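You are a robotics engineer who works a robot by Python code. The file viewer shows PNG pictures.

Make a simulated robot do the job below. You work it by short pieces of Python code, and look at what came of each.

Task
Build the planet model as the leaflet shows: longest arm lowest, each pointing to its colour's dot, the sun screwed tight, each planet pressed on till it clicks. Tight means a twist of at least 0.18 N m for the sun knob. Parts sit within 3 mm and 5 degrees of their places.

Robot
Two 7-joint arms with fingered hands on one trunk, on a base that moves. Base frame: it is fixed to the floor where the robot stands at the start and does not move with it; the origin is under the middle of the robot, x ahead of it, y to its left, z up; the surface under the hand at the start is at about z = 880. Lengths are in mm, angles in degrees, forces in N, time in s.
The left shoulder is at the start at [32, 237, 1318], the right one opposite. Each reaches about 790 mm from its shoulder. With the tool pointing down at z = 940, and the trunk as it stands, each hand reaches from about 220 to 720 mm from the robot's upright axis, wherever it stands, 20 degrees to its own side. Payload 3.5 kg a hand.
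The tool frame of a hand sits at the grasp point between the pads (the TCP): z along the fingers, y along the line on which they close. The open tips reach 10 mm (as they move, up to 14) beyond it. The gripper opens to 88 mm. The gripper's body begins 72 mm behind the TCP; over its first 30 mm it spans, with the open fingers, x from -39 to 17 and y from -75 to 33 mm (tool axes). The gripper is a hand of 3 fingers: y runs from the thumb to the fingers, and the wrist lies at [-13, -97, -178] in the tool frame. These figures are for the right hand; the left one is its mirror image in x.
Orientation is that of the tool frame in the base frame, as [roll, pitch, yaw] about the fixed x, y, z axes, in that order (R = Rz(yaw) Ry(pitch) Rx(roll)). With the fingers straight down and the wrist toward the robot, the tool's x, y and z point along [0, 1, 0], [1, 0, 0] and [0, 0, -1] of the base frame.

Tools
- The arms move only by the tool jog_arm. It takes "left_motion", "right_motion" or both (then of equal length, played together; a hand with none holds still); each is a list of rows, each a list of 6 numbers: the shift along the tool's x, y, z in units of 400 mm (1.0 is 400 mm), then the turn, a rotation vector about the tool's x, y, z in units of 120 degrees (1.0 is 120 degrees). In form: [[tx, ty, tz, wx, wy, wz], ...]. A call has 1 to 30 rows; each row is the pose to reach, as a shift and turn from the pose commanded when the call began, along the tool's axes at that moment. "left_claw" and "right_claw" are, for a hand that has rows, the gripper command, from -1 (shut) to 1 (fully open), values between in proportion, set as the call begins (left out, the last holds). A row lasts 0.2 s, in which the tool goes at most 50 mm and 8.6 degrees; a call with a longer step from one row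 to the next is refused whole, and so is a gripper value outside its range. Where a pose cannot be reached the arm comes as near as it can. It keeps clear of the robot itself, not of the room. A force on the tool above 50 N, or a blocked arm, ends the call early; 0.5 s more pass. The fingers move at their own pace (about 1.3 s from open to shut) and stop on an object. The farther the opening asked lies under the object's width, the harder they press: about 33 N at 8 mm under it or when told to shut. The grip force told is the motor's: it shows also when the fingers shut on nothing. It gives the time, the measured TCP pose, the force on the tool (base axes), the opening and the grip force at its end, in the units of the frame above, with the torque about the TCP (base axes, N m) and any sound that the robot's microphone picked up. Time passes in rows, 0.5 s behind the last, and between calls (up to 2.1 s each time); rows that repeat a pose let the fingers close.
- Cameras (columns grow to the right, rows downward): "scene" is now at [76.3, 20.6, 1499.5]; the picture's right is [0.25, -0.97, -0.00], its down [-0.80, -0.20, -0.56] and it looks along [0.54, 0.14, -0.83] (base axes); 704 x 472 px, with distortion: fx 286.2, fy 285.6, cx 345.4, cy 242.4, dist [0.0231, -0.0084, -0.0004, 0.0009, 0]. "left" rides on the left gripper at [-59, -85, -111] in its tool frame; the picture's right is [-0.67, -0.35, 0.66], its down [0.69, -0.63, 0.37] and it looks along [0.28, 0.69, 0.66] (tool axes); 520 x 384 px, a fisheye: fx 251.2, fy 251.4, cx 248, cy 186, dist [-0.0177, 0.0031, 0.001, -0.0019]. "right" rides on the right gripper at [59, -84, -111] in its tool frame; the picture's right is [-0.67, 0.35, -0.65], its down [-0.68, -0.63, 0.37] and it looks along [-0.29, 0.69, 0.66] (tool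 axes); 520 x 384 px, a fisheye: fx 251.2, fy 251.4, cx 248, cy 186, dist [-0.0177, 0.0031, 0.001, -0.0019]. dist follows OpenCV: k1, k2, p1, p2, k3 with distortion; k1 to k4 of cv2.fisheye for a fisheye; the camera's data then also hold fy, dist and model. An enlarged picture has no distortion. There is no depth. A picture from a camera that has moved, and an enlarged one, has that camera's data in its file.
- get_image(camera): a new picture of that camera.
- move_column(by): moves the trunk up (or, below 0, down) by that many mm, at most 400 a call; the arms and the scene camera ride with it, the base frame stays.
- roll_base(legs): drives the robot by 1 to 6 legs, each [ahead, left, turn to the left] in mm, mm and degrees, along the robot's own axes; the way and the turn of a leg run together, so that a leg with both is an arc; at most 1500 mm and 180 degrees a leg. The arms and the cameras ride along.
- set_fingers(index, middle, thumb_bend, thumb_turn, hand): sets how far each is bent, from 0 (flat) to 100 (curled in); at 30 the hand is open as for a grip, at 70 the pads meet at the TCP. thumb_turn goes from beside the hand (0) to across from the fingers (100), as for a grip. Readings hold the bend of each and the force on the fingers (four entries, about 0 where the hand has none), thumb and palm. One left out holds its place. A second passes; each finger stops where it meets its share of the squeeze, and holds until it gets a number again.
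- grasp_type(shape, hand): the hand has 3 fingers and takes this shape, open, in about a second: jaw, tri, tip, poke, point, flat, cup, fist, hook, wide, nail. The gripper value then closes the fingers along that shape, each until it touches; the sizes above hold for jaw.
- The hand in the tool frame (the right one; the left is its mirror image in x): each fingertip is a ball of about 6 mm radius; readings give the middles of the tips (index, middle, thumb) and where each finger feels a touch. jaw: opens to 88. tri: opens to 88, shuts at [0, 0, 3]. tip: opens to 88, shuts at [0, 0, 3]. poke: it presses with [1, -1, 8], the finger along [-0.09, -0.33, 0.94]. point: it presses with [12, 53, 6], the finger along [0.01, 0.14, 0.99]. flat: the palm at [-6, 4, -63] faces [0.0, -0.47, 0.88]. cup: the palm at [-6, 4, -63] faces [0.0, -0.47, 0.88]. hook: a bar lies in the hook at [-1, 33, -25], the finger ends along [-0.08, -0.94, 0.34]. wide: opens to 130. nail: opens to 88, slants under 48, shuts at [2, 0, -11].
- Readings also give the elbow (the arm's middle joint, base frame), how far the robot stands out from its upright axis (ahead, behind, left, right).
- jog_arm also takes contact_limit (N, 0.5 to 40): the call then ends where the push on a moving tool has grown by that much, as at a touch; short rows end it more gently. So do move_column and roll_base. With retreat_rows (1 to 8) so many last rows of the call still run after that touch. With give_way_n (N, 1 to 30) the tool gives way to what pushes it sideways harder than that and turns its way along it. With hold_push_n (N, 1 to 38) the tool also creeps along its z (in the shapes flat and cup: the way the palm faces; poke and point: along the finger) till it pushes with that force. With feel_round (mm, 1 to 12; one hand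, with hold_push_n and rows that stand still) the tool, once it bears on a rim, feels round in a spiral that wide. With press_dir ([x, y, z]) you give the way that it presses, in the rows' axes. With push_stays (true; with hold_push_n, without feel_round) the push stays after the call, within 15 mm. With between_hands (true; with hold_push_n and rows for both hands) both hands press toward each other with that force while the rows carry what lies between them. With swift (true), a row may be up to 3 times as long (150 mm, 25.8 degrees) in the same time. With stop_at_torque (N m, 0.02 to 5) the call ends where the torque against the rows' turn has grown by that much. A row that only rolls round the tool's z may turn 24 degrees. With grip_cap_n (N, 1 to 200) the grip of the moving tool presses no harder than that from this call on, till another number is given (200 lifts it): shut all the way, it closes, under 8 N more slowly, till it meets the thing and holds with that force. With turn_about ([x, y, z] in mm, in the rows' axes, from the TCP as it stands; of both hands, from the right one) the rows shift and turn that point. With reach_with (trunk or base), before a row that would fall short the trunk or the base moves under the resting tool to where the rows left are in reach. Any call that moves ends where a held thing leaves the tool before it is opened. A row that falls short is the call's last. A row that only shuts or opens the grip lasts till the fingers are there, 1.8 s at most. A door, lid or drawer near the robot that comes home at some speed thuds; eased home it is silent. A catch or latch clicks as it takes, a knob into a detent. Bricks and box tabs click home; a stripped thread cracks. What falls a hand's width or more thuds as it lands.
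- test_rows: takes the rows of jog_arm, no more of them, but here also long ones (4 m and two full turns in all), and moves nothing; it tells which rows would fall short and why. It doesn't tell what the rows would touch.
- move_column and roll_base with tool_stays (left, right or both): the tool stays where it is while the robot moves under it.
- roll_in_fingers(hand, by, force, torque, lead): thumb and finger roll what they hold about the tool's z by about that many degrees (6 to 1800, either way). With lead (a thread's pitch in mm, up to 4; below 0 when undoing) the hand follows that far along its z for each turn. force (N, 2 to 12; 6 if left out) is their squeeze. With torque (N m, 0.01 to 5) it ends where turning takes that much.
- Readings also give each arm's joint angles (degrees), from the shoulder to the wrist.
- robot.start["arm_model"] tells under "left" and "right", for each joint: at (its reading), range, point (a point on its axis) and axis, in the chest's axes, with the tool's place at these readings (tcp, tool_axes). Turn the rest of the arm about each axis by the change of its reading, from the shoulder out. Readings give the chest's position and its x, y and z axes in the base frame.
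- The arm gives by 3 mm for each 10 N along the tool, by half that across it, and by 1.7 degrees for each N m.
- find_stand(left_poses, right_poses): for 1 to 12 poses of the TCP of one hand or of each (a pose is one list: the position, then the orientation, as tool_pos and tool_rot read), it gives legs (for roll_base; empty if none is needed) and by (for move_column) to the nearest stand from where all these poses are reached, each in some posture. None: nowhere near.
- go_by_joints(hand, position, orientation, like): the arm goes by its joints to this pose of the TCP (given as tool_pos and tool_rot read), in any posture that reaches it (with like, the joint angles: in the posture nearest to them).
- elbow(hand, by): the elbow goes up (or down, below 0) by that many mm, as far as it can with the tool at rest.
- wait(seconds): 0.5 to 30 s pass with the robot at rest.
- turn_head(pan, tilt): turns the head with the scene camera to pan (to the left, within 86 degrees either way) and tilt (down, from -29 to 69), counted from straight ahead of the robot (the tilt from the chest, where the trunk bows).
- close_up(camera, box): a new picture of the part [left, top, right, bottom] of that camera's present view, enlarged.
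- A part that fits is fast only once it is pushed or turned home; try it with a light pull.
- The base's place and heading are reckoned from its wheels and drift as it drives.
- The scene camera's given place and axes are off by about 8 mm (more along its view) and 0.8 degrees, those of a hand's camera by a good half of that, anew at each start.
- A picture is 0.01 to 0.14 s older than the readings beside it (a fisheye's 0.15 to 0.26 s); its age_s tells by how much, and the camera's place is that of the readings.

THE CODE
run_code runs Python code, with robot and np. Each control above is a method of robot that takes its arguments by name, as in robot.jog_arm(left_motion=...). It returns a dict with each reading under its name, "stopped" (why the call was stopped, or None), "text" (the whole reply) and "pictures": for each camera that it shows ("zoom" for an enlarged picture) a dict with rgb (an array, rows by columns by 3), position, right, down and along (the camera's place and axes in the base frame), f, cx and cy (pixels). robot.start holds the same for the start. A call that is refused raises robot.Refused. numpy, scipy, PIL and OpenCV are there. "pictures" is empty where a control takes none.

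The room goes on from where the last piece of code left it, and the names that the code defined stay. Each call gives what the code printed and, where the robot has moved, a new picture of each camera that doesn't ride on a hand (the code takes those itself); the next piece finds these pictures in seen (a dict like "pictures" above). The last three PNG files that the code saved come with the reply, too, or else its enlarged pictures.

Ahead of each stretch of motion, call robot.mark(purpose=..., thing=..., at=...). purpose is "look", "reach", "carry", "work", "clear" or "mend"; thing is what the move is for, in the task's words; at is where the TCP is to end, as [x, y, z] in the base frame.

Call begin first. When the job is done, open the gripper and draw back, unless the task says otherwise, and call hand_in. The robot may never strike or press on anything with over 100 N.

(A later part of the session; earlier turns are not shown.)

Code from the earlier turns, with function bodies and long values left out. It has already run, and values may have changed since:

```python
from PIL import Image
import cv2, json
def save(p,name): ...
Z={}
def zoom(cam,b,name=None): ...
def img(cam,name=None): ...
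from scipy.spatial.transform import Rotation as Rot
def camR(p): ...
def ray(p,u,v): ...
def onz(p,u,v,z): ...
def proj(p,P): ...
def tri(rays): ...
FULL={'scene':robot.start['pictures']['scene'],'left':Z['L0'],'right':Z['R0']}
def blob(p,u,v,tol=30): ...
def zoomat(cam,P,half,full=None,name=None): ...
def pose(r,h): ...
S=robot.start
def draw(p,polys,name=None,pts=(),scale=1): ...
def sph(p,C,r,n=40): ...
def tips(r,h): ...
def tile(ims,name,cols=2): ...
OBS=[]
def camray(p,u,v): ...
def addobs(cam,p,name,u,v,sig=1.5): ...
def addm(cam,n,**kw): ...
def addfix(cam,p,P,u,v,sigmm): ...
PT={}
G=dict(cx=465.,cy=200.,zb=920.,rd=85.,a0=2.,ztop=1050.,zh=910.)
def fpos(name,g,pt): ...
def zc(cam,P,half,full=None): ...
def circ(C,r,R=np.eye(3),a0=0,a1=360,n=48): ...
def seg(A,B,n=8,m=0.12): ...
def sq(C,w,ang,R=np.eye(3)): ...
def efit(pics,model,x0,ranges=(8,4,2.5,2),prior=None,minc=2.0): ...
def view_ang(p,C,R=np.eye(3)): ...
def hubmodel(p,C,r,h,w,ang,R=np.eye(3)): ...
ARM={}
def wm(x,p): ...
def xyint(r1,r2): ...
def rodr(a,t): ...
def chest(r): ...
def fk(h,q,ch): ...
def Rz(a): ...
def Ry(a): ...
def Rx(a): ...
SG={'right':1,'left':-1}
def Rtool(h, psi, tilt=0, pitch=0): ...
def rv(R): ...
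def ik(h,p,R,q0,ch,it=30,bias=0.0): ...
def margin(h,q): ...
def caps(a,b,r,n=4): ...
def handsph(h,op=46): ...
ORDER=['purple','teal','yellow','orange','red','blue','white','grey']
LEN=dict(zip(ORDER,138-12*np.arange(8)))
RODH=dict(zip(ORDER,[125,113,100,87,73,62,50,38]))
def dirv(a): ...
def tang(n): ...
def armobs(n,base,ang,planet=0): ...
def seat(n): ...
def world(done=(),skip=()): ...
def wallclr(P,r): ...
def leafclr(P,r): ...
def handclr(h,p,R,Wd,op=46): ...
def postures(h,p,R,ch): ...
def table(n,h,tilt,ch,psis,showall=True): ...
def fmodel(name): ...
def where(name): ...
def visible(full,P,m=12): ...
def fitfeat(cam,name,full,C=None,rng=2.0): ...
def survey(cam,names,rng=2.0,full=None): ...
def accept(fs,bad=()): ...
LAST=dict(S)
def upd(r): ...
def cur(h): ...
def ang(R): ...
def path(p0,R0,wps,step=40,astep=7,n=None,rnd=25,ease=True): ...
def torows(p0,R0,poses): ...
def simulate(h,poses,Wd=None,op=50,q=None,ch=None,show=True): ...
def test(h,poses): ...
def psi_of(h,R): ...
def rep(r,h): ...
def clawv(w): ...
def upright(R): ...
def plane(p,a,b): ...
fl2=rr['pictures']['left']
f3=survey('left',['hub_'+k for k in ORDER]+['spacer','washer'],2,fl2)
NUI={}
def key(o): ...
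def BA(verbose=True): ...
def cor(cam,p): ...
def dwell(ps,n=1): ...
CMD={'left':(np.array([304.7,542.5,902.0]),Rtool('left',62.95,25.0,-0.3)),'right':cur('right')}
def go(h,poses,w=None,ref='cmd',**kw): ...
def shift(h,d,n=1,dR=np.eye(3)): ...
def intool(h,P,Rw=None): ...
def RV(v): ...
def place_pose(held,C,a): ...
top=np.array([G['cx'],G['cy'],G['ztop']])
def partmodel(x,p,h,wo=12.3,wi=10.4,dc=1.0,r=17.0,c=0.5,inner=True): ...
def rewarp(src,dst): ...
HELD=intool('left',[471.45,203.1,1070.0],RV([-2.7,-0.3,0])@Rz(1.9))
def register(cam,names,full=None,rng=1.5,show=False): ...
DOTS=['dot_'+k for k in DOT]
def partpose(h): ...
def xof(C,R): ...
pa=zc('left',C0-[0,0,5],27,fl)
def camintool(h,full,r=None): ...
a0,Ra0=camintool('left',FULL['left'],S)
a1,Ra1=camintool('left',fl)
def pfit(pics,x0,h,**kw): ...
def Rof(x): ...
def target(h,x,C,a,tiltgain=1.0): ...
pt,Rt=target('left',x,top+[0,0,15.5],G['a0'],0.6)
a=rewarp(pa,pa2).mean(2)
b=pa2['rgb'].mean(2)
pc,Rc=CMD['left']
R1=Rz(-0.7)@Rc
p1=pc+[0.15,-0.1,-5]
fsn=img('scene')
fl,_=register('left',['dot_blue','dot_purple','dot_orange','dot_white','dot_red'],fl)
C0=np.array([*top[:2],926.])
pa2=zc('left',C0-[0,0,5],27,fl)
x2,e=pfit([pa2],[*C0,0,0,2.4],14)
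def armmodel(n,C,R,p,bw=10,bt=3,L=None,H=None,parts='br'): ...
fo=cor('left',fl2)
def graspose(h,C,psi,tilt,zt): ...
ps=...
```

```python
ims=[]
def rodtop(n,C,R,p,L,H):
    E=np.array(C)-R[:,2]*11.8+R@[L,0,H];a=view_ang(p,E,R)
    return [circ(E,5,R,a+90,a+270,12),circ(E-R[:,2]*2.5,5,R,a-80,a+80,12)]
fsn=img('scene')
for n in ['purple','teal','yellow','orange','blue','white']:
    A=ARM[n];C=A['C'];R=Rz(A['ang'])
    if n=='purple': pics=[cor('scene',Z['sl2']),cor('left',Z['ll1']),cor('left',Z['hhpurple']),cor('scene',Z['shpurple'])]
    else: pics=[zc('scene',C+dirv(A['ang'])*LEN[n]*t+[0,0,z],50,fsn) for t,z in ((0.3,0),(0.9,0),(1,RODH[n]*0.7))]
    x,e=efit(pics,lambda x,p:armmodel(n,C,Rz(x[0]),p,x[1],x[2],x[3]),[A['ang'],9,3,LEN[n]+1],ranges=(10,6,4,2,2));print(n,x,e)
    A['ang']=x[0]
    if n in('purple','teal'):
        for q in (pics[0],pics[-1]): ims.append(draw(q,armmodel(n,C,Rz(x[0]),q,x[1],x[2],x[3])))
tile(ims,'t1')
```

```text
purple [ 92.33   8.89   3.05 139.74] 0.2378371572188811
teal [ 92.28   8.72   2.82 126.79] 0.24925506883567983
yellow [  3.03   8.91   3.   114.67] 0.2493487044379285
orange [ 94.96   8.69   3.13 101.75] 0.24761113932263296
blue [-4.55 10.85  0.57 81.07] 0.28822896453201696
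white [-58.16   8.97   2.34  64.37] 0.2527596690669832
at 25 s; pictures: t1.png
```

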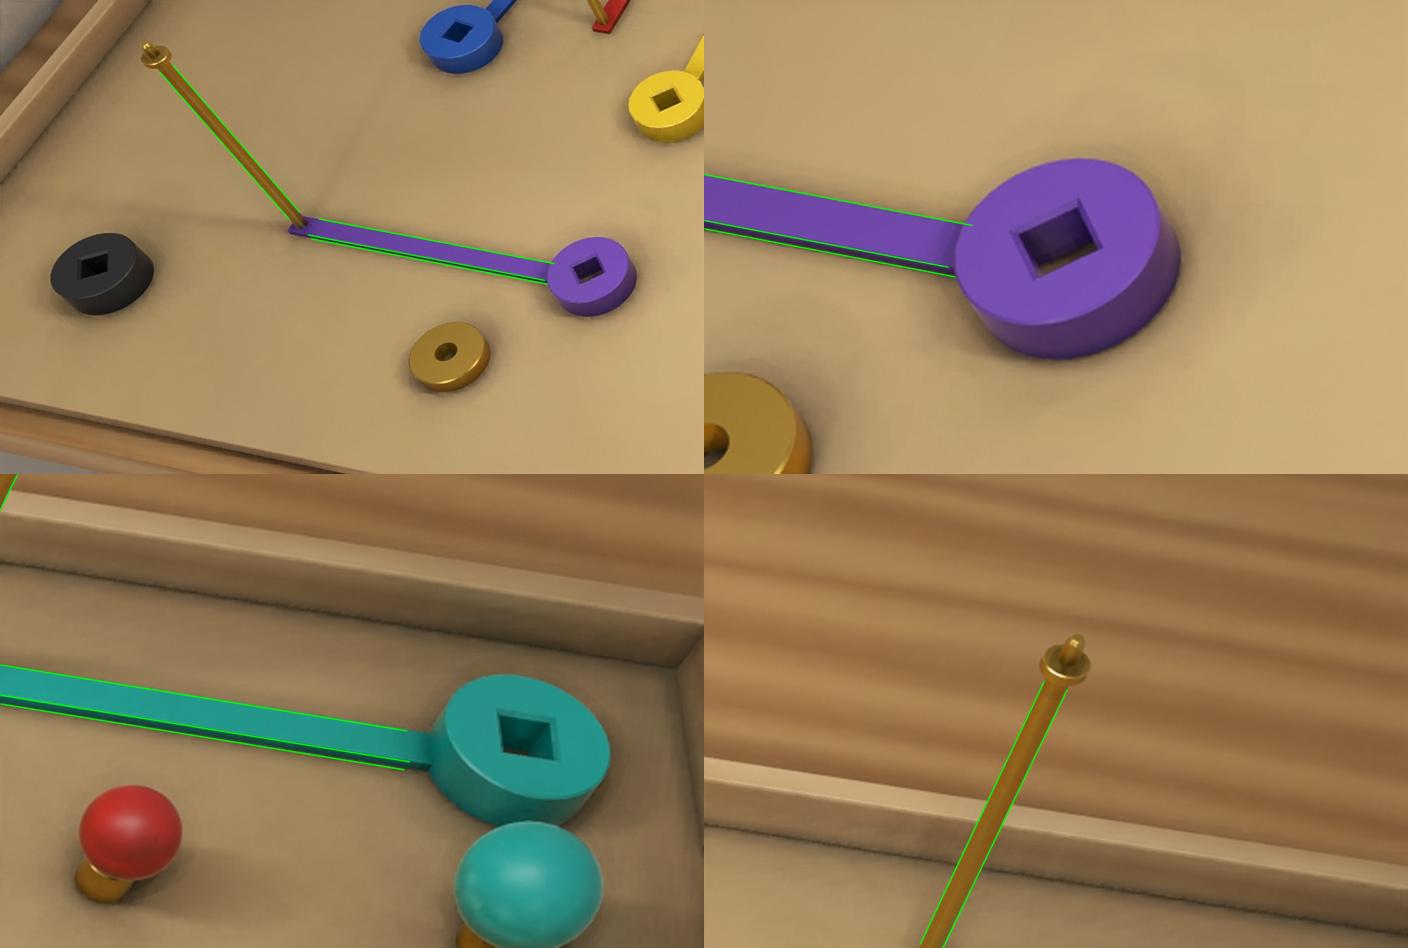

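```python
LEN=dict(zip(ORDER,139.7-12.5*np.arange(8)));ARM['blue']['ang']=-7.5
def post(): return np.array(caps([G['cx'],G['cy'],G['zb']+25],[G['cx'],G['cy'],G['ztop']-3],6,16))
def W(done=(),skip=(),withpost=True):
    w=world(done,skip);return np.vstack([w,post()]) if withpost else w
def grasp_pose(h,C,psi,tilt,zt):
    R=Rtool(h,psi,tilt);U=upright(R)  # U[:,0] points to the left of the fingers' heading
    return np.array([C[0],C[1],zt])-U@[(-0.6 if tilt>10 else 1.0)*(-SG[h]),-1.2,0],R
print('hub in upright frame at the spacer grasp',upright(Rtool('left',63,25)).T@(np.array([304.69,540.79,0])-[304.7,542.5,0]))
pg,Rg=grasp_pose('left',ARM['purple']['C'],107,22.5,901.5)
p0,R0=CMD['left']
ps=[(p0,R0)]*2+path(p0,R0,[(p0+dirv(124)*50+[0,0,40],R0),(pg+[8,-20,62],Rz(-6)@Rg),(pg+[0,0,26],Rg)],rnd=30)
q,o=simulate('left',ps,W([],['purple']));print(o[:,3].round());t=test('left',ps)
assert 'every row' in t['text']
robot.mark(purpose='clear',thing='black spacer',at=[float(v) for v in (p0+dirv(124)*50+[0,0,40]).round()])
r=go('left',ps[:2],w=50)
robot.mark(purpose='reach',thing='purple arm',at=[float(v) for v in pg.round()])
r=go('left',dwell(ps[2:]))
fl=img('left','t1');fsn=img('scene')
f2=survey('left',['hub_purple','hub_yellow','hub_blue','washer','hub_white'],2,fl);f1=survey('scene',['hub_purple']+DOTS,1,fsn)
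tile([f['im'] for f in f2+f1],'t2',8);save(zc('scene',[*top[:2],930],40,fsn),'t3.png')
```

```text
hub in upright frame at the spacer grasp [-0.77 -1.53  0.  ]
sim left 18 rows err 0.0 margin 17 elbowwall 243 clr 11 q [   3.   17.   -1.  108.   19. -127.  155.] elbow [  56.  325. 1020.]
[11. 11. 18. 28. 43. 52. 61. 71. 76. 75. 76. 79. 80. 82. 86. 87. 84. 76.]
test: every row is in reach
left fingertips at the last pose, as now bent (base frame): [[383.0, 437.0, 925.0], [371.0, 432.0, 920.0], [389.0, 397.0, 925.0]]
t=26.4 left [473.9 205.7 925.9] psi/tilt/pitch [33.42 22.6  -0.18] F [-0.6, -0.5, -0.6] T [0.02, 0.0, 0.01] w 48.9 g 0.1 stop: None
   q [15.3, 33.9, -31.4, 107.3, 29.1, -83.2, 108.7] elbow [115.0, 391.0, 1065.1] wall 278
   meas-cmd [-0.92 -1.53 -0.  ] [-0.45  0.28 -0.24] ff [0.0, 0.1, 0.0, 0.1, 0.0, 0.0]
t=30.0 left [381.3 415.4 926.2] psi/tilt/pitch [106.99  22.    -0.28] F [0.0, 0.1, 0.3] T [-0.04, -0.03, -0.03] w 48.9 g 0.0 stop: None
   q [2.8, 13.4, 1.5, 108.4, 15.8, -125.8, 150.6] elbow [60.1, 312.6, 1018.2] wall 355
   meas-cmd [-0.58 -1.6  -1.3 ] [-0.41  0.4  -0.01] ff [0.0, 0.0, 0.1, 0.0, 0.0, 0.1]
left hub_purple d=0.1,0.5 r=16.80 e=0.02; left hub_yellow d=-0.8,1.1 r=16.82 e=0.02; left hub_blue d=-0.9,1.7 r=16.96 e=0.03; left washer d=0.3,1.1 r=14.92 e=0.03; left hub_white d=-1.7,1.9 r=17.06 e=0.04; 
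numpy/_core/fromnumeric.py:3860: RuntimeWarning: Mean of empty slice.
  return _methods._mean(a, axis=axis, dtype=dtype,
numpy/_core/_methods.py:144: RuntimeWarning: invalid value encountered in scalar divide
  ret = ret.dtype.type(ret / rcount)
scene hub_purple d=0.0,0.0 r=17.00 e=nan; scene dot_blue d=0.2,-0.2 r=12.98 e=0.02; scene dot_yellow d=0.2,-0.1 r=13.03 e=0.00; scene dot_grey d=0.2,-0.1 r=12.94 e=0.04; scene dot_red d=0.3,-0.1 r=13.02 e=0.00; scene dot_teal d=0.3,-0.1 r=12.98 e=0.04; scene dot_white d=0.3,-0.1 r=13.04 e=0.00; scene dot_orange d=0.3,-0.1 r=12.95 e=0.04; scene dot_purple d=0.2,-0.2 r=13.03 e=0.00;
at 30 s; pictures: scene, t1.png, t2.png, t3.png
```

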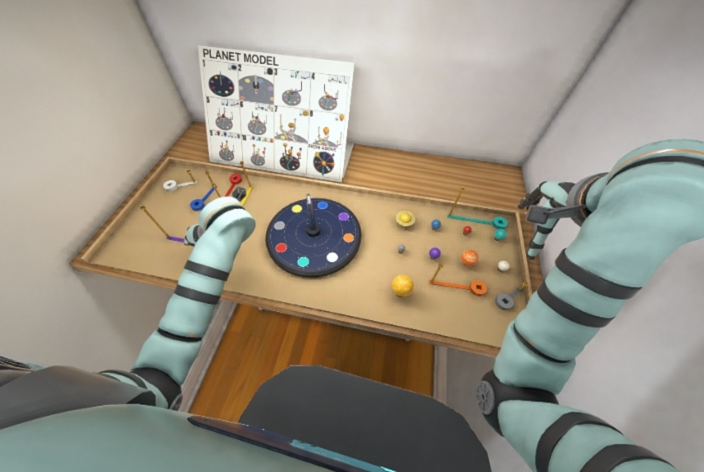

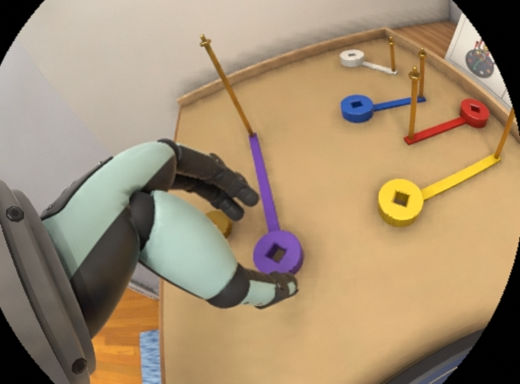

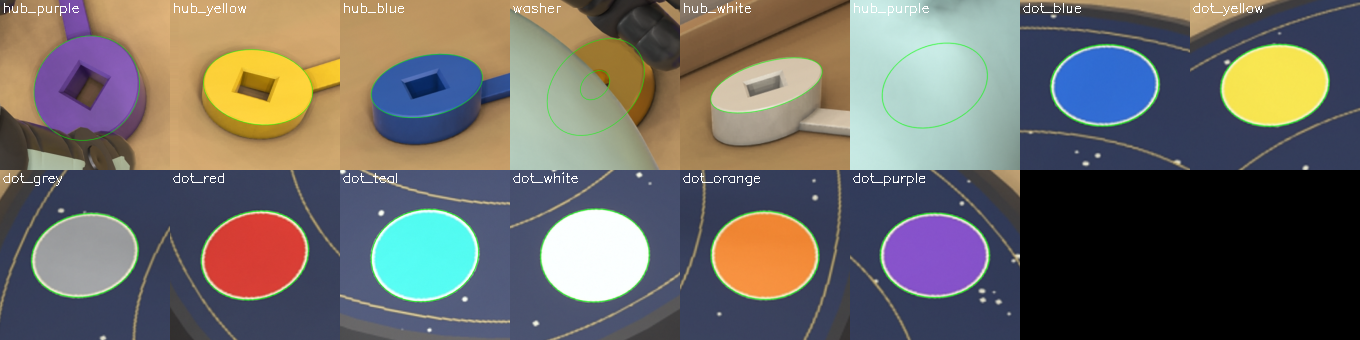

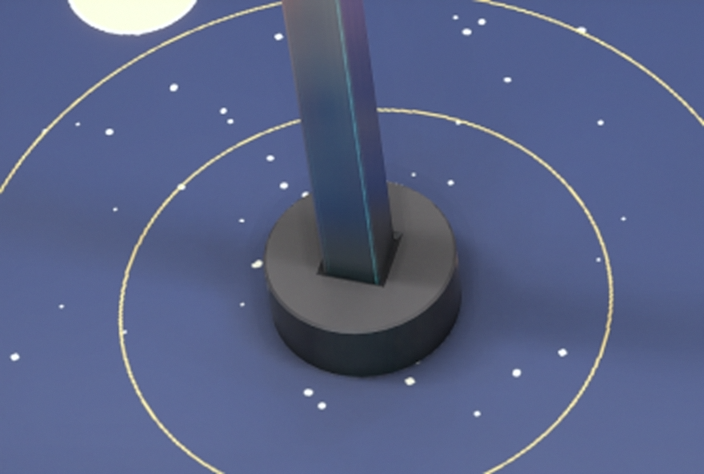

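```python
accept(f2,['washer']);accept(f1,['hub_purple']);BA()
ZF=G['zh']-11.8
for n in ORDER: ARM[n]['C']=PT['hub_'+n].copy()
CIT={'left':[(a0,Ra0),(a1,Ra1)],'right':[camintool('right',FULL['right'],S)]}
NOM={'left':np.array([-59.4,-85,-110.8]),'right':np.array([59.4,-84.5,-110.8])}
def sync(h,full=None,g=0.6):
    """blend my record of the commanded pose with the two noisy readings (tool and hand camera)"""
    full=full or img(h);CIT[h].append(camintool(h,full))
    Rm=Rot.from_matrix(np.array([c[1] for c in CIT[h]])).mean().as_matrix()
    pm=(NOM[h]*8+np.sum([c[0] for c in CIT[h]],0))/(8+len(CIT[h]))
    nu=NUI.get((h,tuple(np.round(full['position'],1))),np.zeros(6))
    Rc=camR(full)@RV(nu[3:]);pc=np.array(full['position'])+camR(full)@nu[:3]
    R1=Rc@Rm.T;p2,R2=cur(h);Ra=Rot.from_matrix(np.array([R1,R2])).mean().as_matrix();p1=pc-Ra@pm
    pa_=0.55*p1+0.45*p2;p,R=CMD[h]
    d=pa_-p;v=rv(Ra@R.T);print('sync',h,'cam',p1-p,'tool',p2-p,'rot',np.degrees(v))
    CMD[h]=(p+g*d,Rot.from_rotvec(v*g).as_matrix()@R)
sync('left',fl,0.8)
def grasp_pose(h,C,psi,tilt,zt):
    R=Rtool(h,psi,tilt);y=dirv(psi);lean=dirv(psi-90*SG[h])
    off=(0.6 if tilt>10 else 1.8)*lean-1.2*y   # hub centre relative to the TCP
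    return np.array([C[0],C[1],zt])-off,R
pg,Rg=grasp_pose('left',ARM['purple']['C'],107,22.5,901.2);print(pg,ARM['purple']['C'])
r=go('left',dwell(path(*CMD['left'],[(pg,Rg)],step=8)),contact_limit=3);print(r['left_fingertips'])
fl=img('left');sync('left',fl,0.4)
pc,Rc=CMD['left'];T=pc+np.array(r['left_fingertips'])@Rc.T;p=zc('left',T.mean(0),45,fl)
Image.fromarray(draw(p,[sph(p,t,6) for t in T]+[circ(ARM['purple']['C'],17)],scale=1.5)).save('t1.png');print(T)
```

```text
scene [-2.72  0.64 13.36 -0.    0.35 -0.38] [1.17 1.25 1.27 0.1  0.09 0.09]
left [-4.11 -3.13  4.2  -0.12 -0.21  0.18] [0.72 0.64 0.88 0.09 0.11 0.1 ]
right [ 3.99  1.25  3.   -0.01  0.05  0.2 ] [1.24 1.14 1.29 0.17 0.18 0.16]
{'cx': (472.94, 0.73), 'cy': (204.03, 0.56), 'zb': (912.05, 0.94), 'rd': (89.14, 0.17), 'a0': (2.36, 0.1), 'ztop': (1043.94, 1.03), 'zh': (901.03, 0.83)}
rms 0.31 [('left', None, 1.1), ('right', None, 1.0), ('left', 'hub_purple', 0.8), ('left', None, 0.7), ('left', None, 0.7)]
sync left cam [-1.61 -1.99 -0.26] tool [-0.58 -1.6  -1.3 ] rot [-0.37  0.35 -0.15]
[382.86 417.43 901.2 ] [382.64 416.1  901.03]
t=31.4 left [380.9 417.7 903. ] psi/tilt/pitch [106.76  22.5   -0.09] F [0.6, -0.2, 2.0] T [0.04, 0.02, -0.01] w 48.7 g 0.0 stop: None
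   q [1.7, 14.9, -0.5, 104.4, 13.7, -120.0, 151.7] elbow [47.4, 316.8, 1017.7] wall 350
   meas-cmd [-1.96  0.27  1.8 ] [-0.09 -0.03 -0.24] ff [0.1, 1.7, 0.1, 0.1, 0.0, 0.0]
[[-5.0, 31.3, 2.7], [8.5, 31.1, 3.4], [0.3, -30.8, 3.0]]
sync left cam [-1.26 -0.62  0.92] tool [-1.96  0.27  1.8 ] rot [-0.11 -0.04 -0.18]
[[378.53 448.93 901.12]
 [366.91 445.18 895.31]
 [392.03 388.13 898.87]]
at 31 s; pictures: scene, t1.png
```

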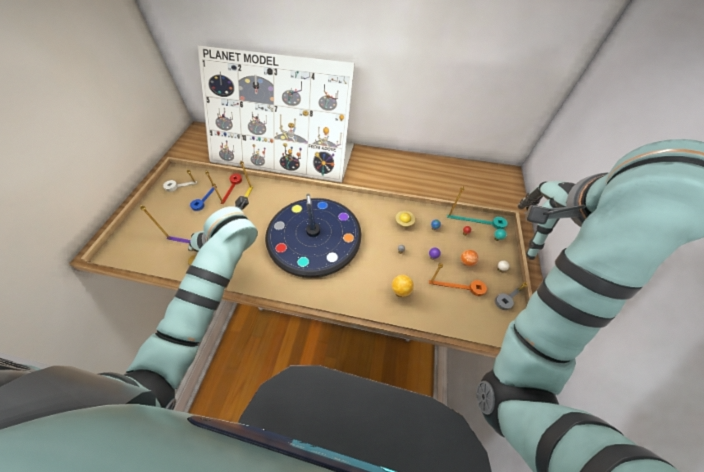

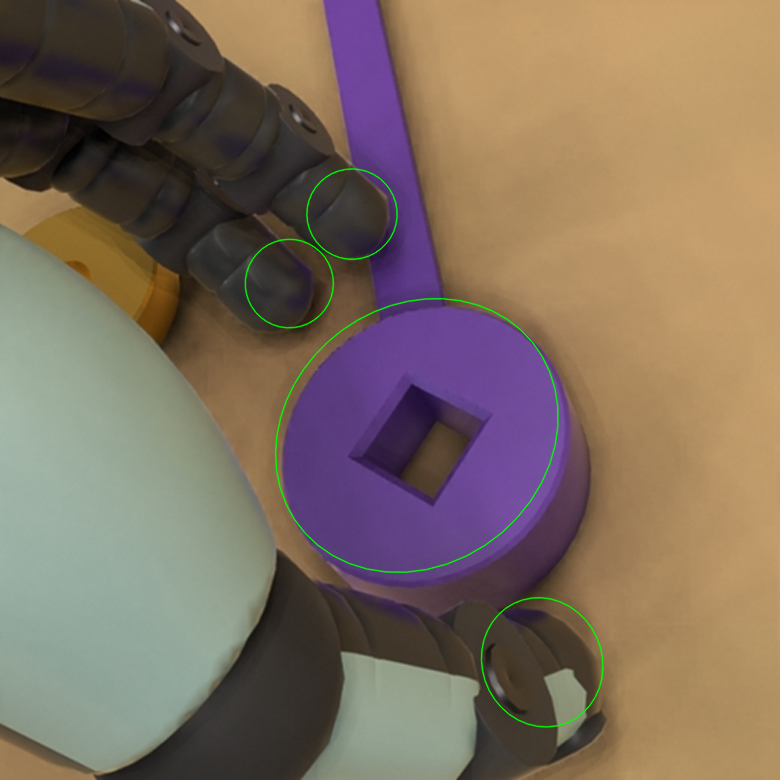

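```python
r=go('left',dwell(shift('left',[0,0,0.2]),3),w=0,grip_cap_n=16);print(r['left_fingertips'])
def armfull(x,p,n,H=None,L=None,parts='hbr'):
    R=Rof(x);C=np.array(x[:3]);out=[]
    if 'h' in parts:
        xs=list(x);xs[5]=x[5]+SQ[n];out+=partmodel(xs,p,11.8)
    return out+armmodel(n,C,R,p,8.9,3,L,H,parts)
SQ=dict(purple=45,yellow=45,red=45,white=45,blue=0,teal=0,orange=0,grey=0)
def armpics(cam,n,C,R,full,parts='hbr'):
    out=[];fc=cor(cam,full)
    for k,P,hf in (('h',C-R[:,2]*5,27),('b',C+R@[LEN[n]*0.7,0,-10],LEN[n]*0.35),('r',C+R@[LEN[n],0,RODH[n]*0.5-12],RODH[n]*0.55)):
        if k in parts and visible(fc,P,30): out.append(zc(cam,P,hf,full));out[-1]['part']=k
    return out
def afit(n,pics,x0,prior=(5,5,5,3,3,5),wide=True):
    x=np.array(x0,float)
    hp=[p for p in pics if p['part']=='h']
    if wide and hp:
        y,e=efit(hp,lambda y,p:partmodel([*y,*x[3:]],p,11.8)[:4],x[:3],ranges=(24,16,10,6,4),prior=[3,3,3]);x[:3]=y
    m=lambda x,p:armfull(x,p,n,parts=p['part'])
    if wide:
        op=[p for p in pics if p['part']!='h']
        if op: y,e=efit(op,lambda y,p:m([*x[:3],*y],p),x[3:],ranges=(20,12,8,5),prior=[3,3,5]);x[3:]=y
    x,e=efit(pics,m,x,ranges=(6,4,3,2),prior=prior)
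    return x,e,[draw(p,m(x,p)) for p in pics]
def show(ims,name='t1',cols=3,size=500):
    tile([cv2.resize(i,None,fx=size/max(i.shape[:2]),fy=size/max(i.shape[:2]),interpolation=cv2.INTER_AREA) for i in ims],name,cols)
fl,_=register('left',['hub_yellow','hub_blue','hub_white','hub_red']);fsn,_=register('scene',DOTS)
C=ARM['purple']['C'];R=Rz(ARM['purple']['ang'])
pics=armpics('left','purple',C,R,fl)+armpics('scene','purple',C,R,fsn,'r')
x,e,ims=afit('purple',pics,[*C,0,0,ARM['purple']['ang']]);print(x,e,C);show(ims,'t1',2,600)
```

```text
t=33.8 left [384.2 416.8 901.3] psi/tilt/pitch [106.76  22.5   -0.09] F [-0.1, -1.0, 3.3] T [0.02, -0.01, -0.04] w 28.9 g 15.8 stop: None
   q [1.8, 15.0, -0.5, 104.1, 13.7, -119.7, 151.7] elbow [47.4, 316.8, 1017.7] wall 350
   meas-cmd [ 1.97 -0.54 -0.63] [-0.04 -0.01 -0.16] ff [12.1, 0.9, 0.0, 0.1, 13.3, 0.0]
[[-5.0, 18.1, 3.9], [9.0, 18.9, 1.8], [0.0, -22.2, 2.1]]
reg left [ 0.21  0.01  1.55  0.02 -0.11 -0.01] {'yellow': 0.0, 'blue': 0.4, 'white': 0.4, 'red': 0.4}
reg scene [ 0.   -0.   -0.02  0.    0.    0.01] {'blue': 0.1, 'yellow': 0.1, 'grey': 0.1, 'red': 0.2, 'teal': 0.1, 'white': 0.1, 'orange': 0.1, 'purple': 0.1}
[382.01 415.42 902.2   -0.17   0.11  91.98] 0.22677974696136094 [382.64 416.1  901.03]
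at 34 s; pictures: scene, t1.png
```

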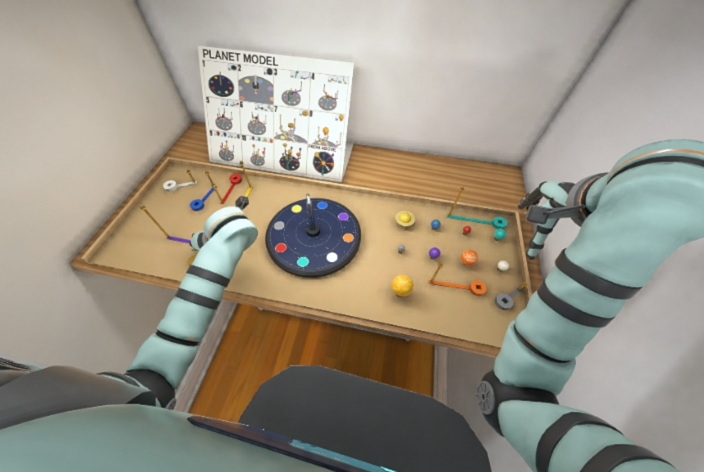

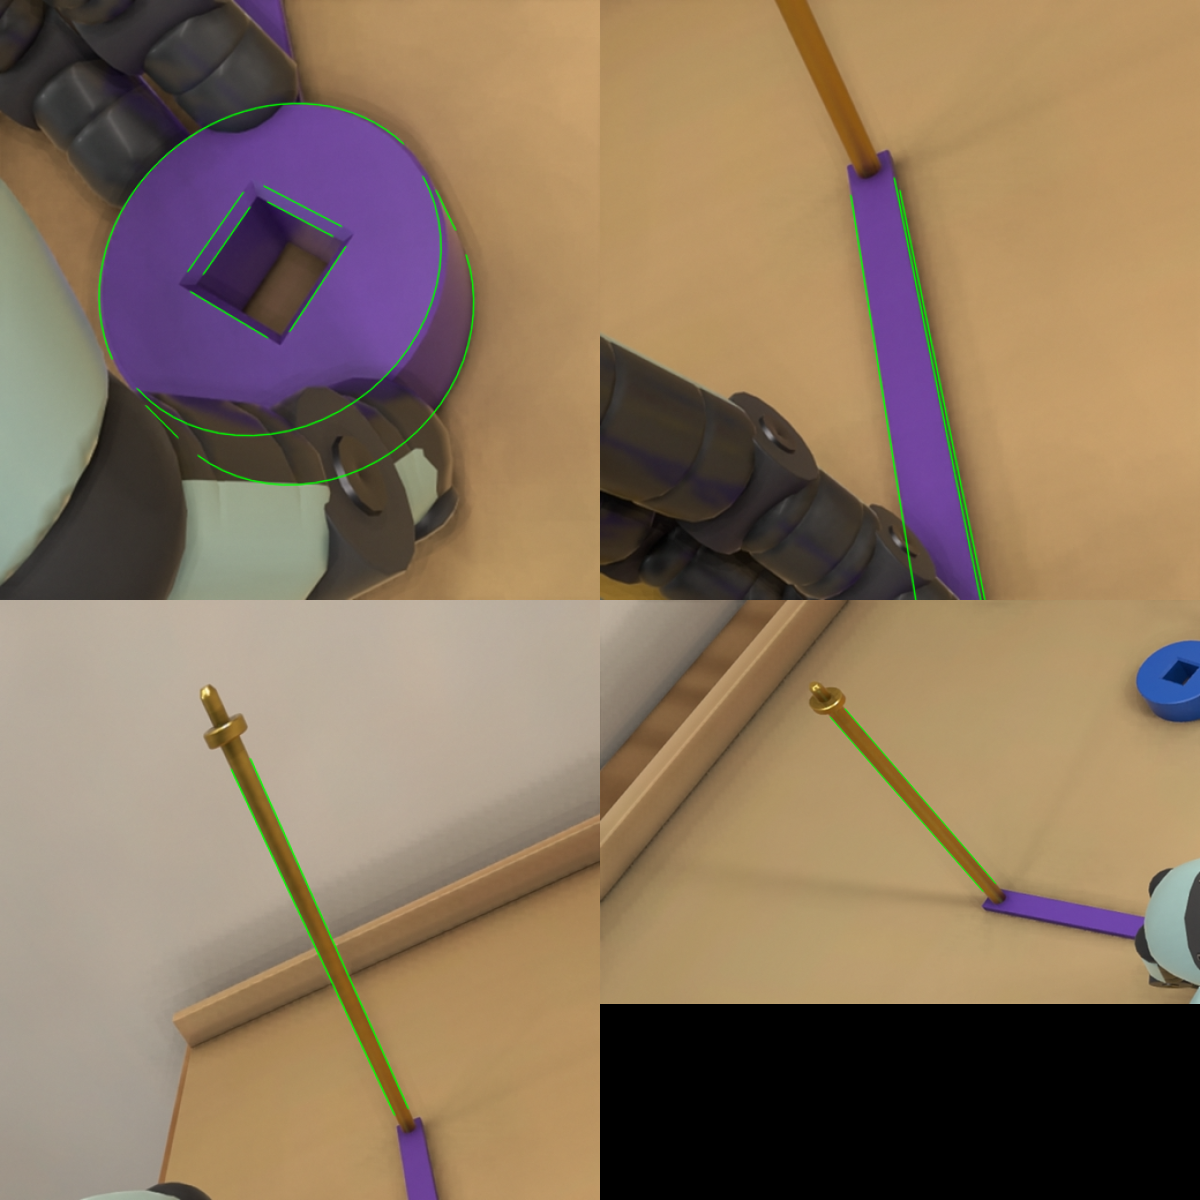

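```python
def heldclr(n,x,h,poses,Wd):
    pc,Rc=CMD[h];L=np.array(armobs(n,np.array(x[:3])-[0,0,11.8],x[5])+[[x[0]+12*np.cos(a),x[1]+12*np.sin(a),x[2]-6,6] for a in np.arange(8)*np.pi/4]);Q=(L[:,:3]-pc)@Rc;o=[]
    for p,R in poses:
        C=p+Q@R.T;o.append(min((np.linalg.norm(C[:,None]-Wd[None,:,:3],axis=2)-L[:,3:]-Wd[None,:,3]).min(),wallclr(C,L[:,3]).min(),leafclr(C,L[:,3]).min()))
    return np.array(o)
def hold(h,x):
    global HELD
    pc,Rc=CMD[h];HELD=(Rc.T@(np.array(x[:3])-pc),Rc.T@Rof(x))
def partpose(h):
    p,R=CMD[h];return p+R@HELD[0],R@HELD[1]
top=np.array([G['cx'],G['cy'],G['ztop']]);hold('left',x)
ph,Rh=place_pose(HELD,top+[0,0,12+7],tang('purple'));print(ph,psi_of('left',Rh))
p0,R0=CMD['left']
ps=path(p0,R0,[(p0+[0,0,60],R0),(p0+[5,-10,135],Rz(-15)@R0),(ph+[-35,85,10],Rz(45)@Rh),(ph,Rh)],rnd=40,astep=6.5)
Wd=W([],['purple']);q,o=simulate('left',ps,Wd,op=34);hc=heldclr('purple',x,'left',ps,Wd);print(hc.round());t=test('left',ps)
assert 'every row' in t['text'] and hc[:-3].min()>8 and len(ps)<30
robot.mark(purpose='carry',thing='purple arm',at=[float(G['cx']),float(G['cy']),938.])
r=go('left',dwell(ps))
fl,_=register('left',DOTS,show=True);fsn,_=register('scene',DOTS)
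C,R=partpose('left')
pics=armpics('left','purple',C,R,fl)+armpics('scene','purple',C,R,fsn)
x,e,ims=afit('purple',pics,xof(C,R));print(x,e,'off',x[:3]-top,'exp',C-top,'ang',tang('purple')-360);show(ims,'t1')
```

```text
[ 474.15  202.52 1062.67] [-27.69  22.66   0.08]
sim left 29 rows err 0.3 margin 14 elbowwall 253 clr 11 q [ 27.  34.  -6. 100.  94. -99.  36.] elbow [ 176.  393. 1100.]
[ 65.  72.  83.  97. 114. 120. 115. 102.  88.  78.  74.  77.  82.  77.  81.  93.  89.  80.  70.  59.  47.  36.  26.  18.  11.   7.   6.   6.   8.]
test: every row is in reach
left fingertips at the last pose, as now bent (base frame): [[486.0, 191.0, 1060.0], [494.0, 202.0, 1056.0], [453.0, 214.0, 1060.0]]
Traceback (most recent call last):
  File "code47", line 16, in <module>
    assert 'every row' in t['text'] and hc[:-3].min()>8 and len(ps)<30
           ^^^^^^^^^^^^^^^^^^^^^^^^^^^^^^^^^^^^^^^^^^^^^^^^^^^^^^^^^^^
AssertionError
at 34 s; pictures: scene
```

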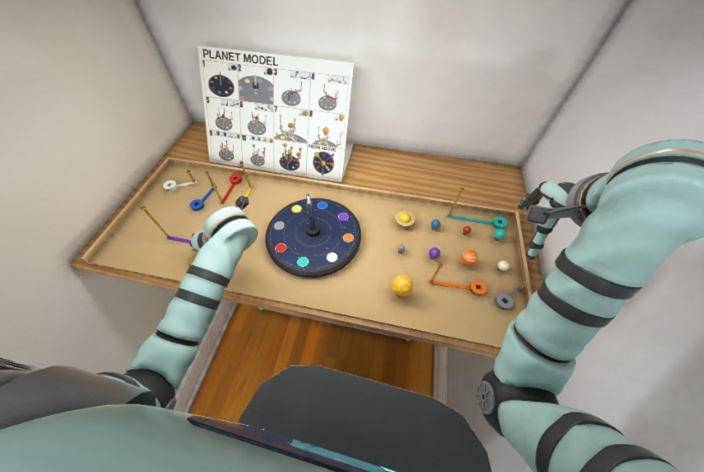

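```python
ph,Rh=place_pose(HELD,top+[0,0,12+9],tang('purple'))
ps=path(p0,R0,[(p0+[0,0,60],R0),(p0+[5,-10,140],Rz(-17)@R0),(ph+[-22,55,24],Rz(25)@Rh),(ph,Rh)],rnd=35,astep=6.6,n=29)
q,o=simulate('left',ps,Wd,op=34);hc=heldclr('purple',x,'left',ps,Wd);print(hc.round(),max(ang(a[1].T@b[1]) for a,b in zip(ps,ps[1:])))
assert hc.min()>8
robot.mark(purpose='carry',thing='purple arm',at=[float(G['cx']),float(G['cy']),938.])
r=go('left',dwell(ps))
fl,_=register('left',DOTS,show=True);fsn,_=register('scene',DOTS)
C,R=partpose('left')
pics=armpics('left','purple',C,R,fl)+armpics('scene','purple',C,R,fsn)
x,e,ims=afit('purple',pics,xof(C,R));print(x,e,'off',x[:3]-top,'exp',C-top,'ang',tang('purple')-360);show(ims,'t1')
```

```text
sim left 29 rows err 0.3 margin 14 elbowwall 254 clr 15 q [  27.   32.   -4.  101.   94. -102.   36.] elbow [ 177.  385. 1095.]
[ 65.  72.  83.  96. 111. 119. 118. 107.  94.  83.  78.  81.  86.  80.  84.  95.  93.  84.  75.  67.  59.  51.  41.  31.  22.  15.  11.  10.  10.] 6.34946623469714
t=34.8 left [382.9 417.7 924.3] psi/tilt/pitch [106.76  22.5   -0.09] F [-0.3, 0.6, 0.2] T [0.05, -0.01, -0.01] w 10.0 g 0.0 stop: stopped in row 3 (left hand): the held thing left the tool; the commanded pose is now the measured one
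   q [2.6, 13.7, 1.6, 108.1, 15.2, -124.6, 150.2] elbow [54.9, 311.1, 1018.2] wall 356
   meas-cmd [0. 0. 0.] [0. 0. 0.] ff [0.1, 0.0, 0.0, 0.0, 0.0, 0.1]
Traceback (most recent call last):
  File "code48", line 7, in <module>
    fl,_=register('left',DOTS,show=True);fsn,_=register('scene',DOTS)
         ~~~~~~~~^^^^^^^^^^^^^^^^^^^^^^^
  File "code37", line 15, in register
    r=least_squares(res,np.zeros(6),loss='soft_l1',f_scale=1.5);NUI[k]=r.x
  File "code37", line 13, in res
    e=CAL[cam]+nu;c=Rot.from_rotvec(-np.radians(e[3:])).apply((P-o)@R-e[:3]);c/=np.linalg.norm(c,axis=1)[:,None]
                                                               ~^~
ValueError: operands could not be broadcast together with shapes (0,) (3,)
at 35 s; pictures: scene
```

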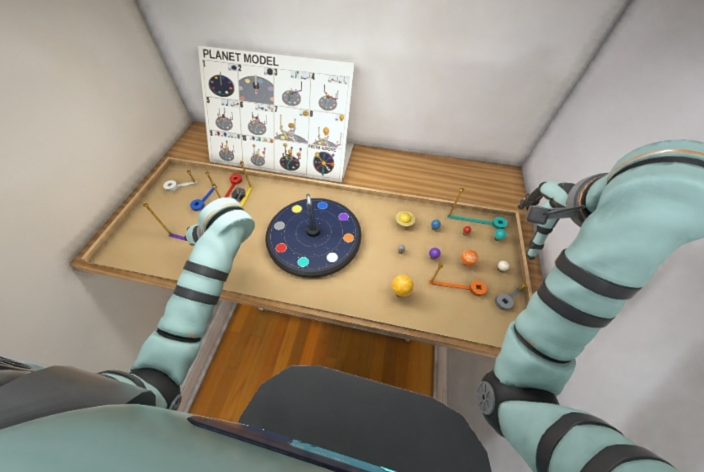

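```python
print(r['text'][:300]);print(r['left_fingertips'],r['left_bend'])
fl,_=register('left',['hub_yellow','hub_blue','hub_white','hub_red']);fsn,_=register('scene',DOTS);save(fl,'t2.png')
C=ARM['purple']['C'];R=Rz(ARM['purple']['ang'])
pics=armpics('left','purple',C,R,fl)+armpics('scene','purple',C,R,fsn,'r')
show([draw(p,armfull(x,p,'purple',parts=p['part'])) for p in pics],'t1',2,600)
```

```text
clock: 34.8
left_tool_pos: [382.9, 417.7, 924.3]
left_tool_rot: [-179.9, 22.5, -163.2]
left_force: [-0.3, 0.6, 0.2]
left_torque: [0.05, -0.01, -0.01]
left_gripper_width: 10.0
left_finger_force: 0.0
left_shape: jaw
left_bend: [70.0, 62.0, 65.0, 100.0]
left_finger forces: [0.1, 0.0, 0.0, 0.0, 0.0, 0.1
[[-5.8, 5.9, 3.0], [9.3, 13.8, 3.2], [0.1, -11.5, 1.7]] [70.0, 62.0, 65.0, 100.0]
reg left [-0.46  0.64  0.79  0.04 -0.05 -0.  ] {'yellow': 0.3, 'blue': 0.3, 'white': 0.4, 'red': 0.5}
reg scene [-0.01 -0.02 -0.01  0.    0.    0.01] {'blue': 0.1, 'yellow': 0.1, 'grey': 0.1, 'red': 0.1, 'teal': 0.1, 'white': 0.1, 'orange': 0.0, 'purple': 0.1}
at 35 s; pictures: t2.png, t1.png
```

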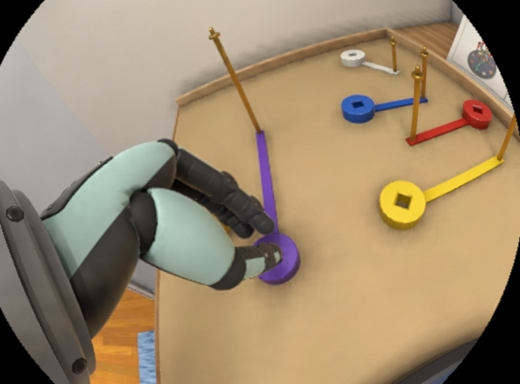

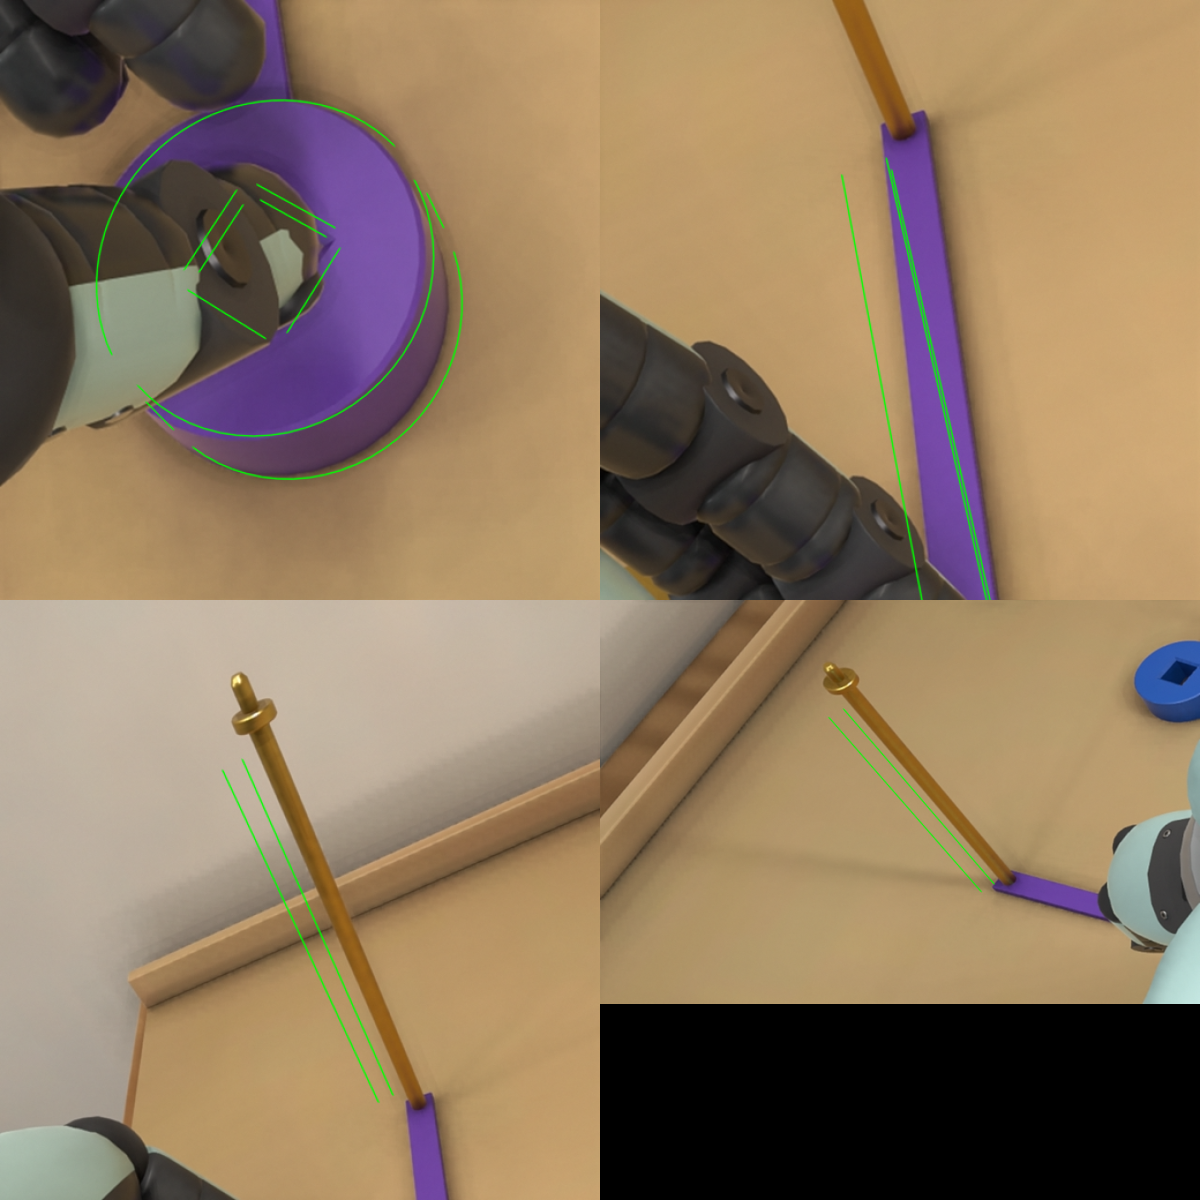

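```python
x,e,ims=afit('purple',pics,[382,416,901.3,0,0,88.2],prior=(3,3,.3,.2,.2,3));print(x,e);show(ims,'t1',2,500)
ARM['purple']['C']=np.array([x[0],x[1],G['zh']]);ARM['purple']['ang']=x[5]
for o_ in OBS:
    if o_['name']=='hub_purple': o_['name']='hub_oldpurple'
PT['hub_oldpurple']=PT['hub_purple'].copy();PT['hub_purple']=ARM['purple']['C'].copy()
sync('left',fl)
def grasp_pose(h,C,psi,tilt,zt,pitch=0):
    R=Rtool(h,psi,tilt,pitch);y=dirv(psi);lean=dirv(psi-90*SG[h])
    off=(1.8-tilt*0.05)*lean-1.2*y
    return np.array([C[0],C[1],zt])-off,R
D=tang('purple')-x[5]-360
for psi in (36,136):
    pg,Rg=grasp_pose('left',ARM['purple']['C'],psi,6,899.5)
    p0,R0=CMD['left'];Wd=W([],['purple'])
    ps=path(p0,R0,[(pg+[0,0,25],Rg),(pg,Rg)]);print('psi',psi)
    q,o=simulate('left',ps,Wd)
    Rp=Rz(D)@Rg;ph=np.array([*top[:2],1065.])
    ps2=path(pg,Rg,[(pg+[0,0,150],Rz(D*.15)@Rg),(ph,Rp),(np.array([*top[:2],980.]),Rp)],n=25);simulate('left',ps2,world([],['purple']),q=q)
    test('left',ps+ps2[1::3]+ps2[-1:])
```

```text
[380.78 415.92 902.15  -0.18   0.06  87.88] 0.23139411320026554
sync left cam [-1.82  0.97  0.22] tool [0. 0. 0.] rot [-0.05  0.02  0.02]
psi 36
sim left 15 rows err 0.3 margin 24 elbowwall 186 clr 42 q [ -5.  53. -16. 109.  37. -75.  91.] elbow [  17.  475. 1120.]
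sim left 25 rows err 0.0 margin 22 elbowwall 132 clr 46 q [  44.   41.  -36.   71.  124. -102.  -39.] elbow [ 240.  392. 1164.]
test: every row is in reach
left fingertips at the last pose, as now bent (base frame): [[466.0, 199.0, 977.0], [480.0, 191.0, 977.0], [473.0, 214.0, 979.0]]
psi 136
sim left 7 rows err 0.0 margin 12 elbowwall 367 clr 56 q [  25.   -3.   29.   83.    4. -141.  160.] elbow [ 162.  227. 1043.]
sim left 25 rows err 0.0 margin 9 elbowwall 365 clr 61 q [  16.   15.   -9.  109.   41. -102.   57.] elbow [ 125.  305. 1034.]
test: every row is in reach
left fingertips at the last pose, as now bent (base frame): [[478.0, 199.0, 977.0], [483.0, 214.0, 977.0], [462.0, 203.0, 979.0]]
at 35 s; pictures: scene, t1.png
```

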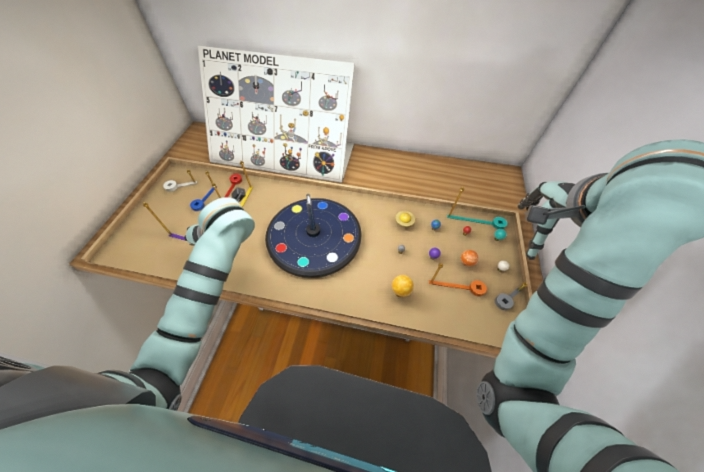

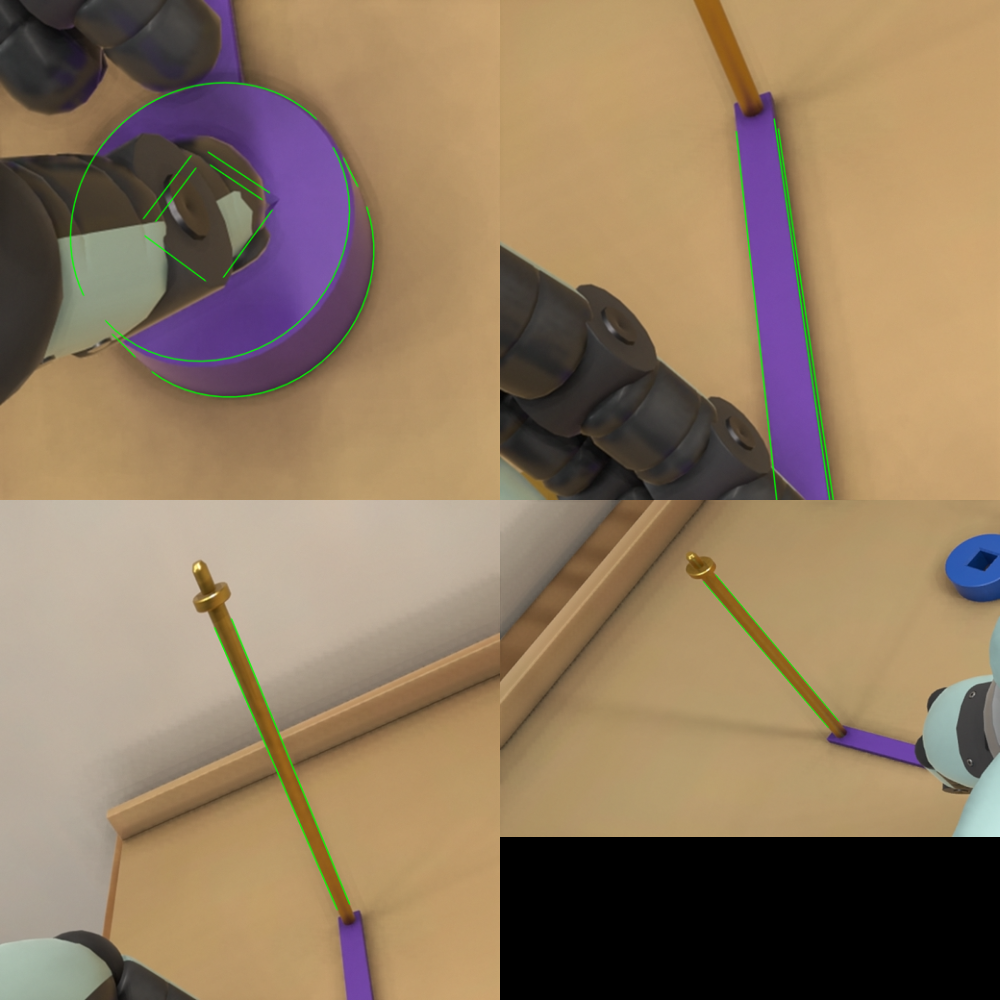

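```python
ZF=889.9
pg,Rg=grasp_pose('left',ARM['purple']['C'],35,6,899.8)
robot.mark(purpose='mend',thing='purple arm',at=[float(v) for v in pg.round()])
ps=path(*CMD['left'],[(pg+[0,0,21],Rg)],astep=7.5)
r=go('left',ps,w=49)
fl,_=register('left',['hub_yellow','hub_blue','hub_white','hub_red']);sync('left',fl)
f=survey('left',['hub_purple'],2,fl);print(f[0]['C']-ARM['purple']['C'])
assert np.linalg.norm(f[0]['C']-ARM['purple']['C'])<2.5 and f[0]['e']<0.1
r=go('left',dwell(path(*CMD['left'],[(pg,Rg)],step=8)),contact_limit=3);print(r['left_fingertips'])
def gripview(h,C,rad=17,half=42,name='t1'):
    fl=img(h);pc,Rc=CMD[h];T=pc+np.array(LAST[h+'_fingertips'])@Rc.T;p=zc(h,T.mean(0),half,fl);p2=zc('scene',T.mean(0),half)
    show([draw(q,[sph(q,t,6) for t in T]+[circ(C,rad)]) for q in (p,p2)],name,2,600);print('tips',T.tolist() if 0 else T)
gripview('left',ARM['purple']['C'])
```

```text
t=37.9 left [383.5 415.3 921.8] psi/tilt/pitch [35.02  6.4   0.2 ] F [-0.2, -0.1, -0.3] T [0.02, 0.01, 0.01] w 47.4 g 0.0 stop: None
   q [-5.1, 55.6, -13.8, 113.2, 40.7, -77.4, 91.9] elbow [17.1, 486.7, 1133.1] wall 179
   meas-cmd [ 0.88 -0.08  1.  ] [-0.21 -0.39  0.02] ff [0.0, 0.1, 0.0, 0.0, 0.1, 0.0]
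reg left [ 2.23 -1.2  10.79  0.09 -0.89  0.09] {'yellow': 1.3, 'white': 4.8, 'red': 20.1}
sync left cam [ 6.19  5.62 -6.18] tool [ 0.88 -0.08  1.  ] rot [ 0.21 -0.39  0.13]
left hub_purple d=0.6,-0.6 r=18.07 e=0.03; 
[0.78 0.05 0.22]
t=39.2 left [380.5 412.4 902.3] psi/tilt/pitch [35.15  6.2  -0.5 ] F [0.7, -0.2, -0.7] T [0.02, -0.02, 0.0] w 47.4 g 0.0 stop: None
   q [-5.4, 53.9, -15.2, 111.1, 38.2, -75.2, 91.2] elbow [14.6, 478.8, 1121.1] wall 186
   meas-cmd [-2.12 -2.98  2.5 ] [-0.45  0.29  0.15] ff [0.0, 0.0, 0.0, 0.0, 0.1, 0.1]
[[-4.4, 29.9, 3.1], [8.9, 30.5, 3.0], [-0.1, -30.5, 2.6]]
tips [[409.81 428.68 897.18]
 [402.71 439.87 895.89]
 [357.85 397.58 897.22]]
at 39 s; pictures: scene, t1.png
```

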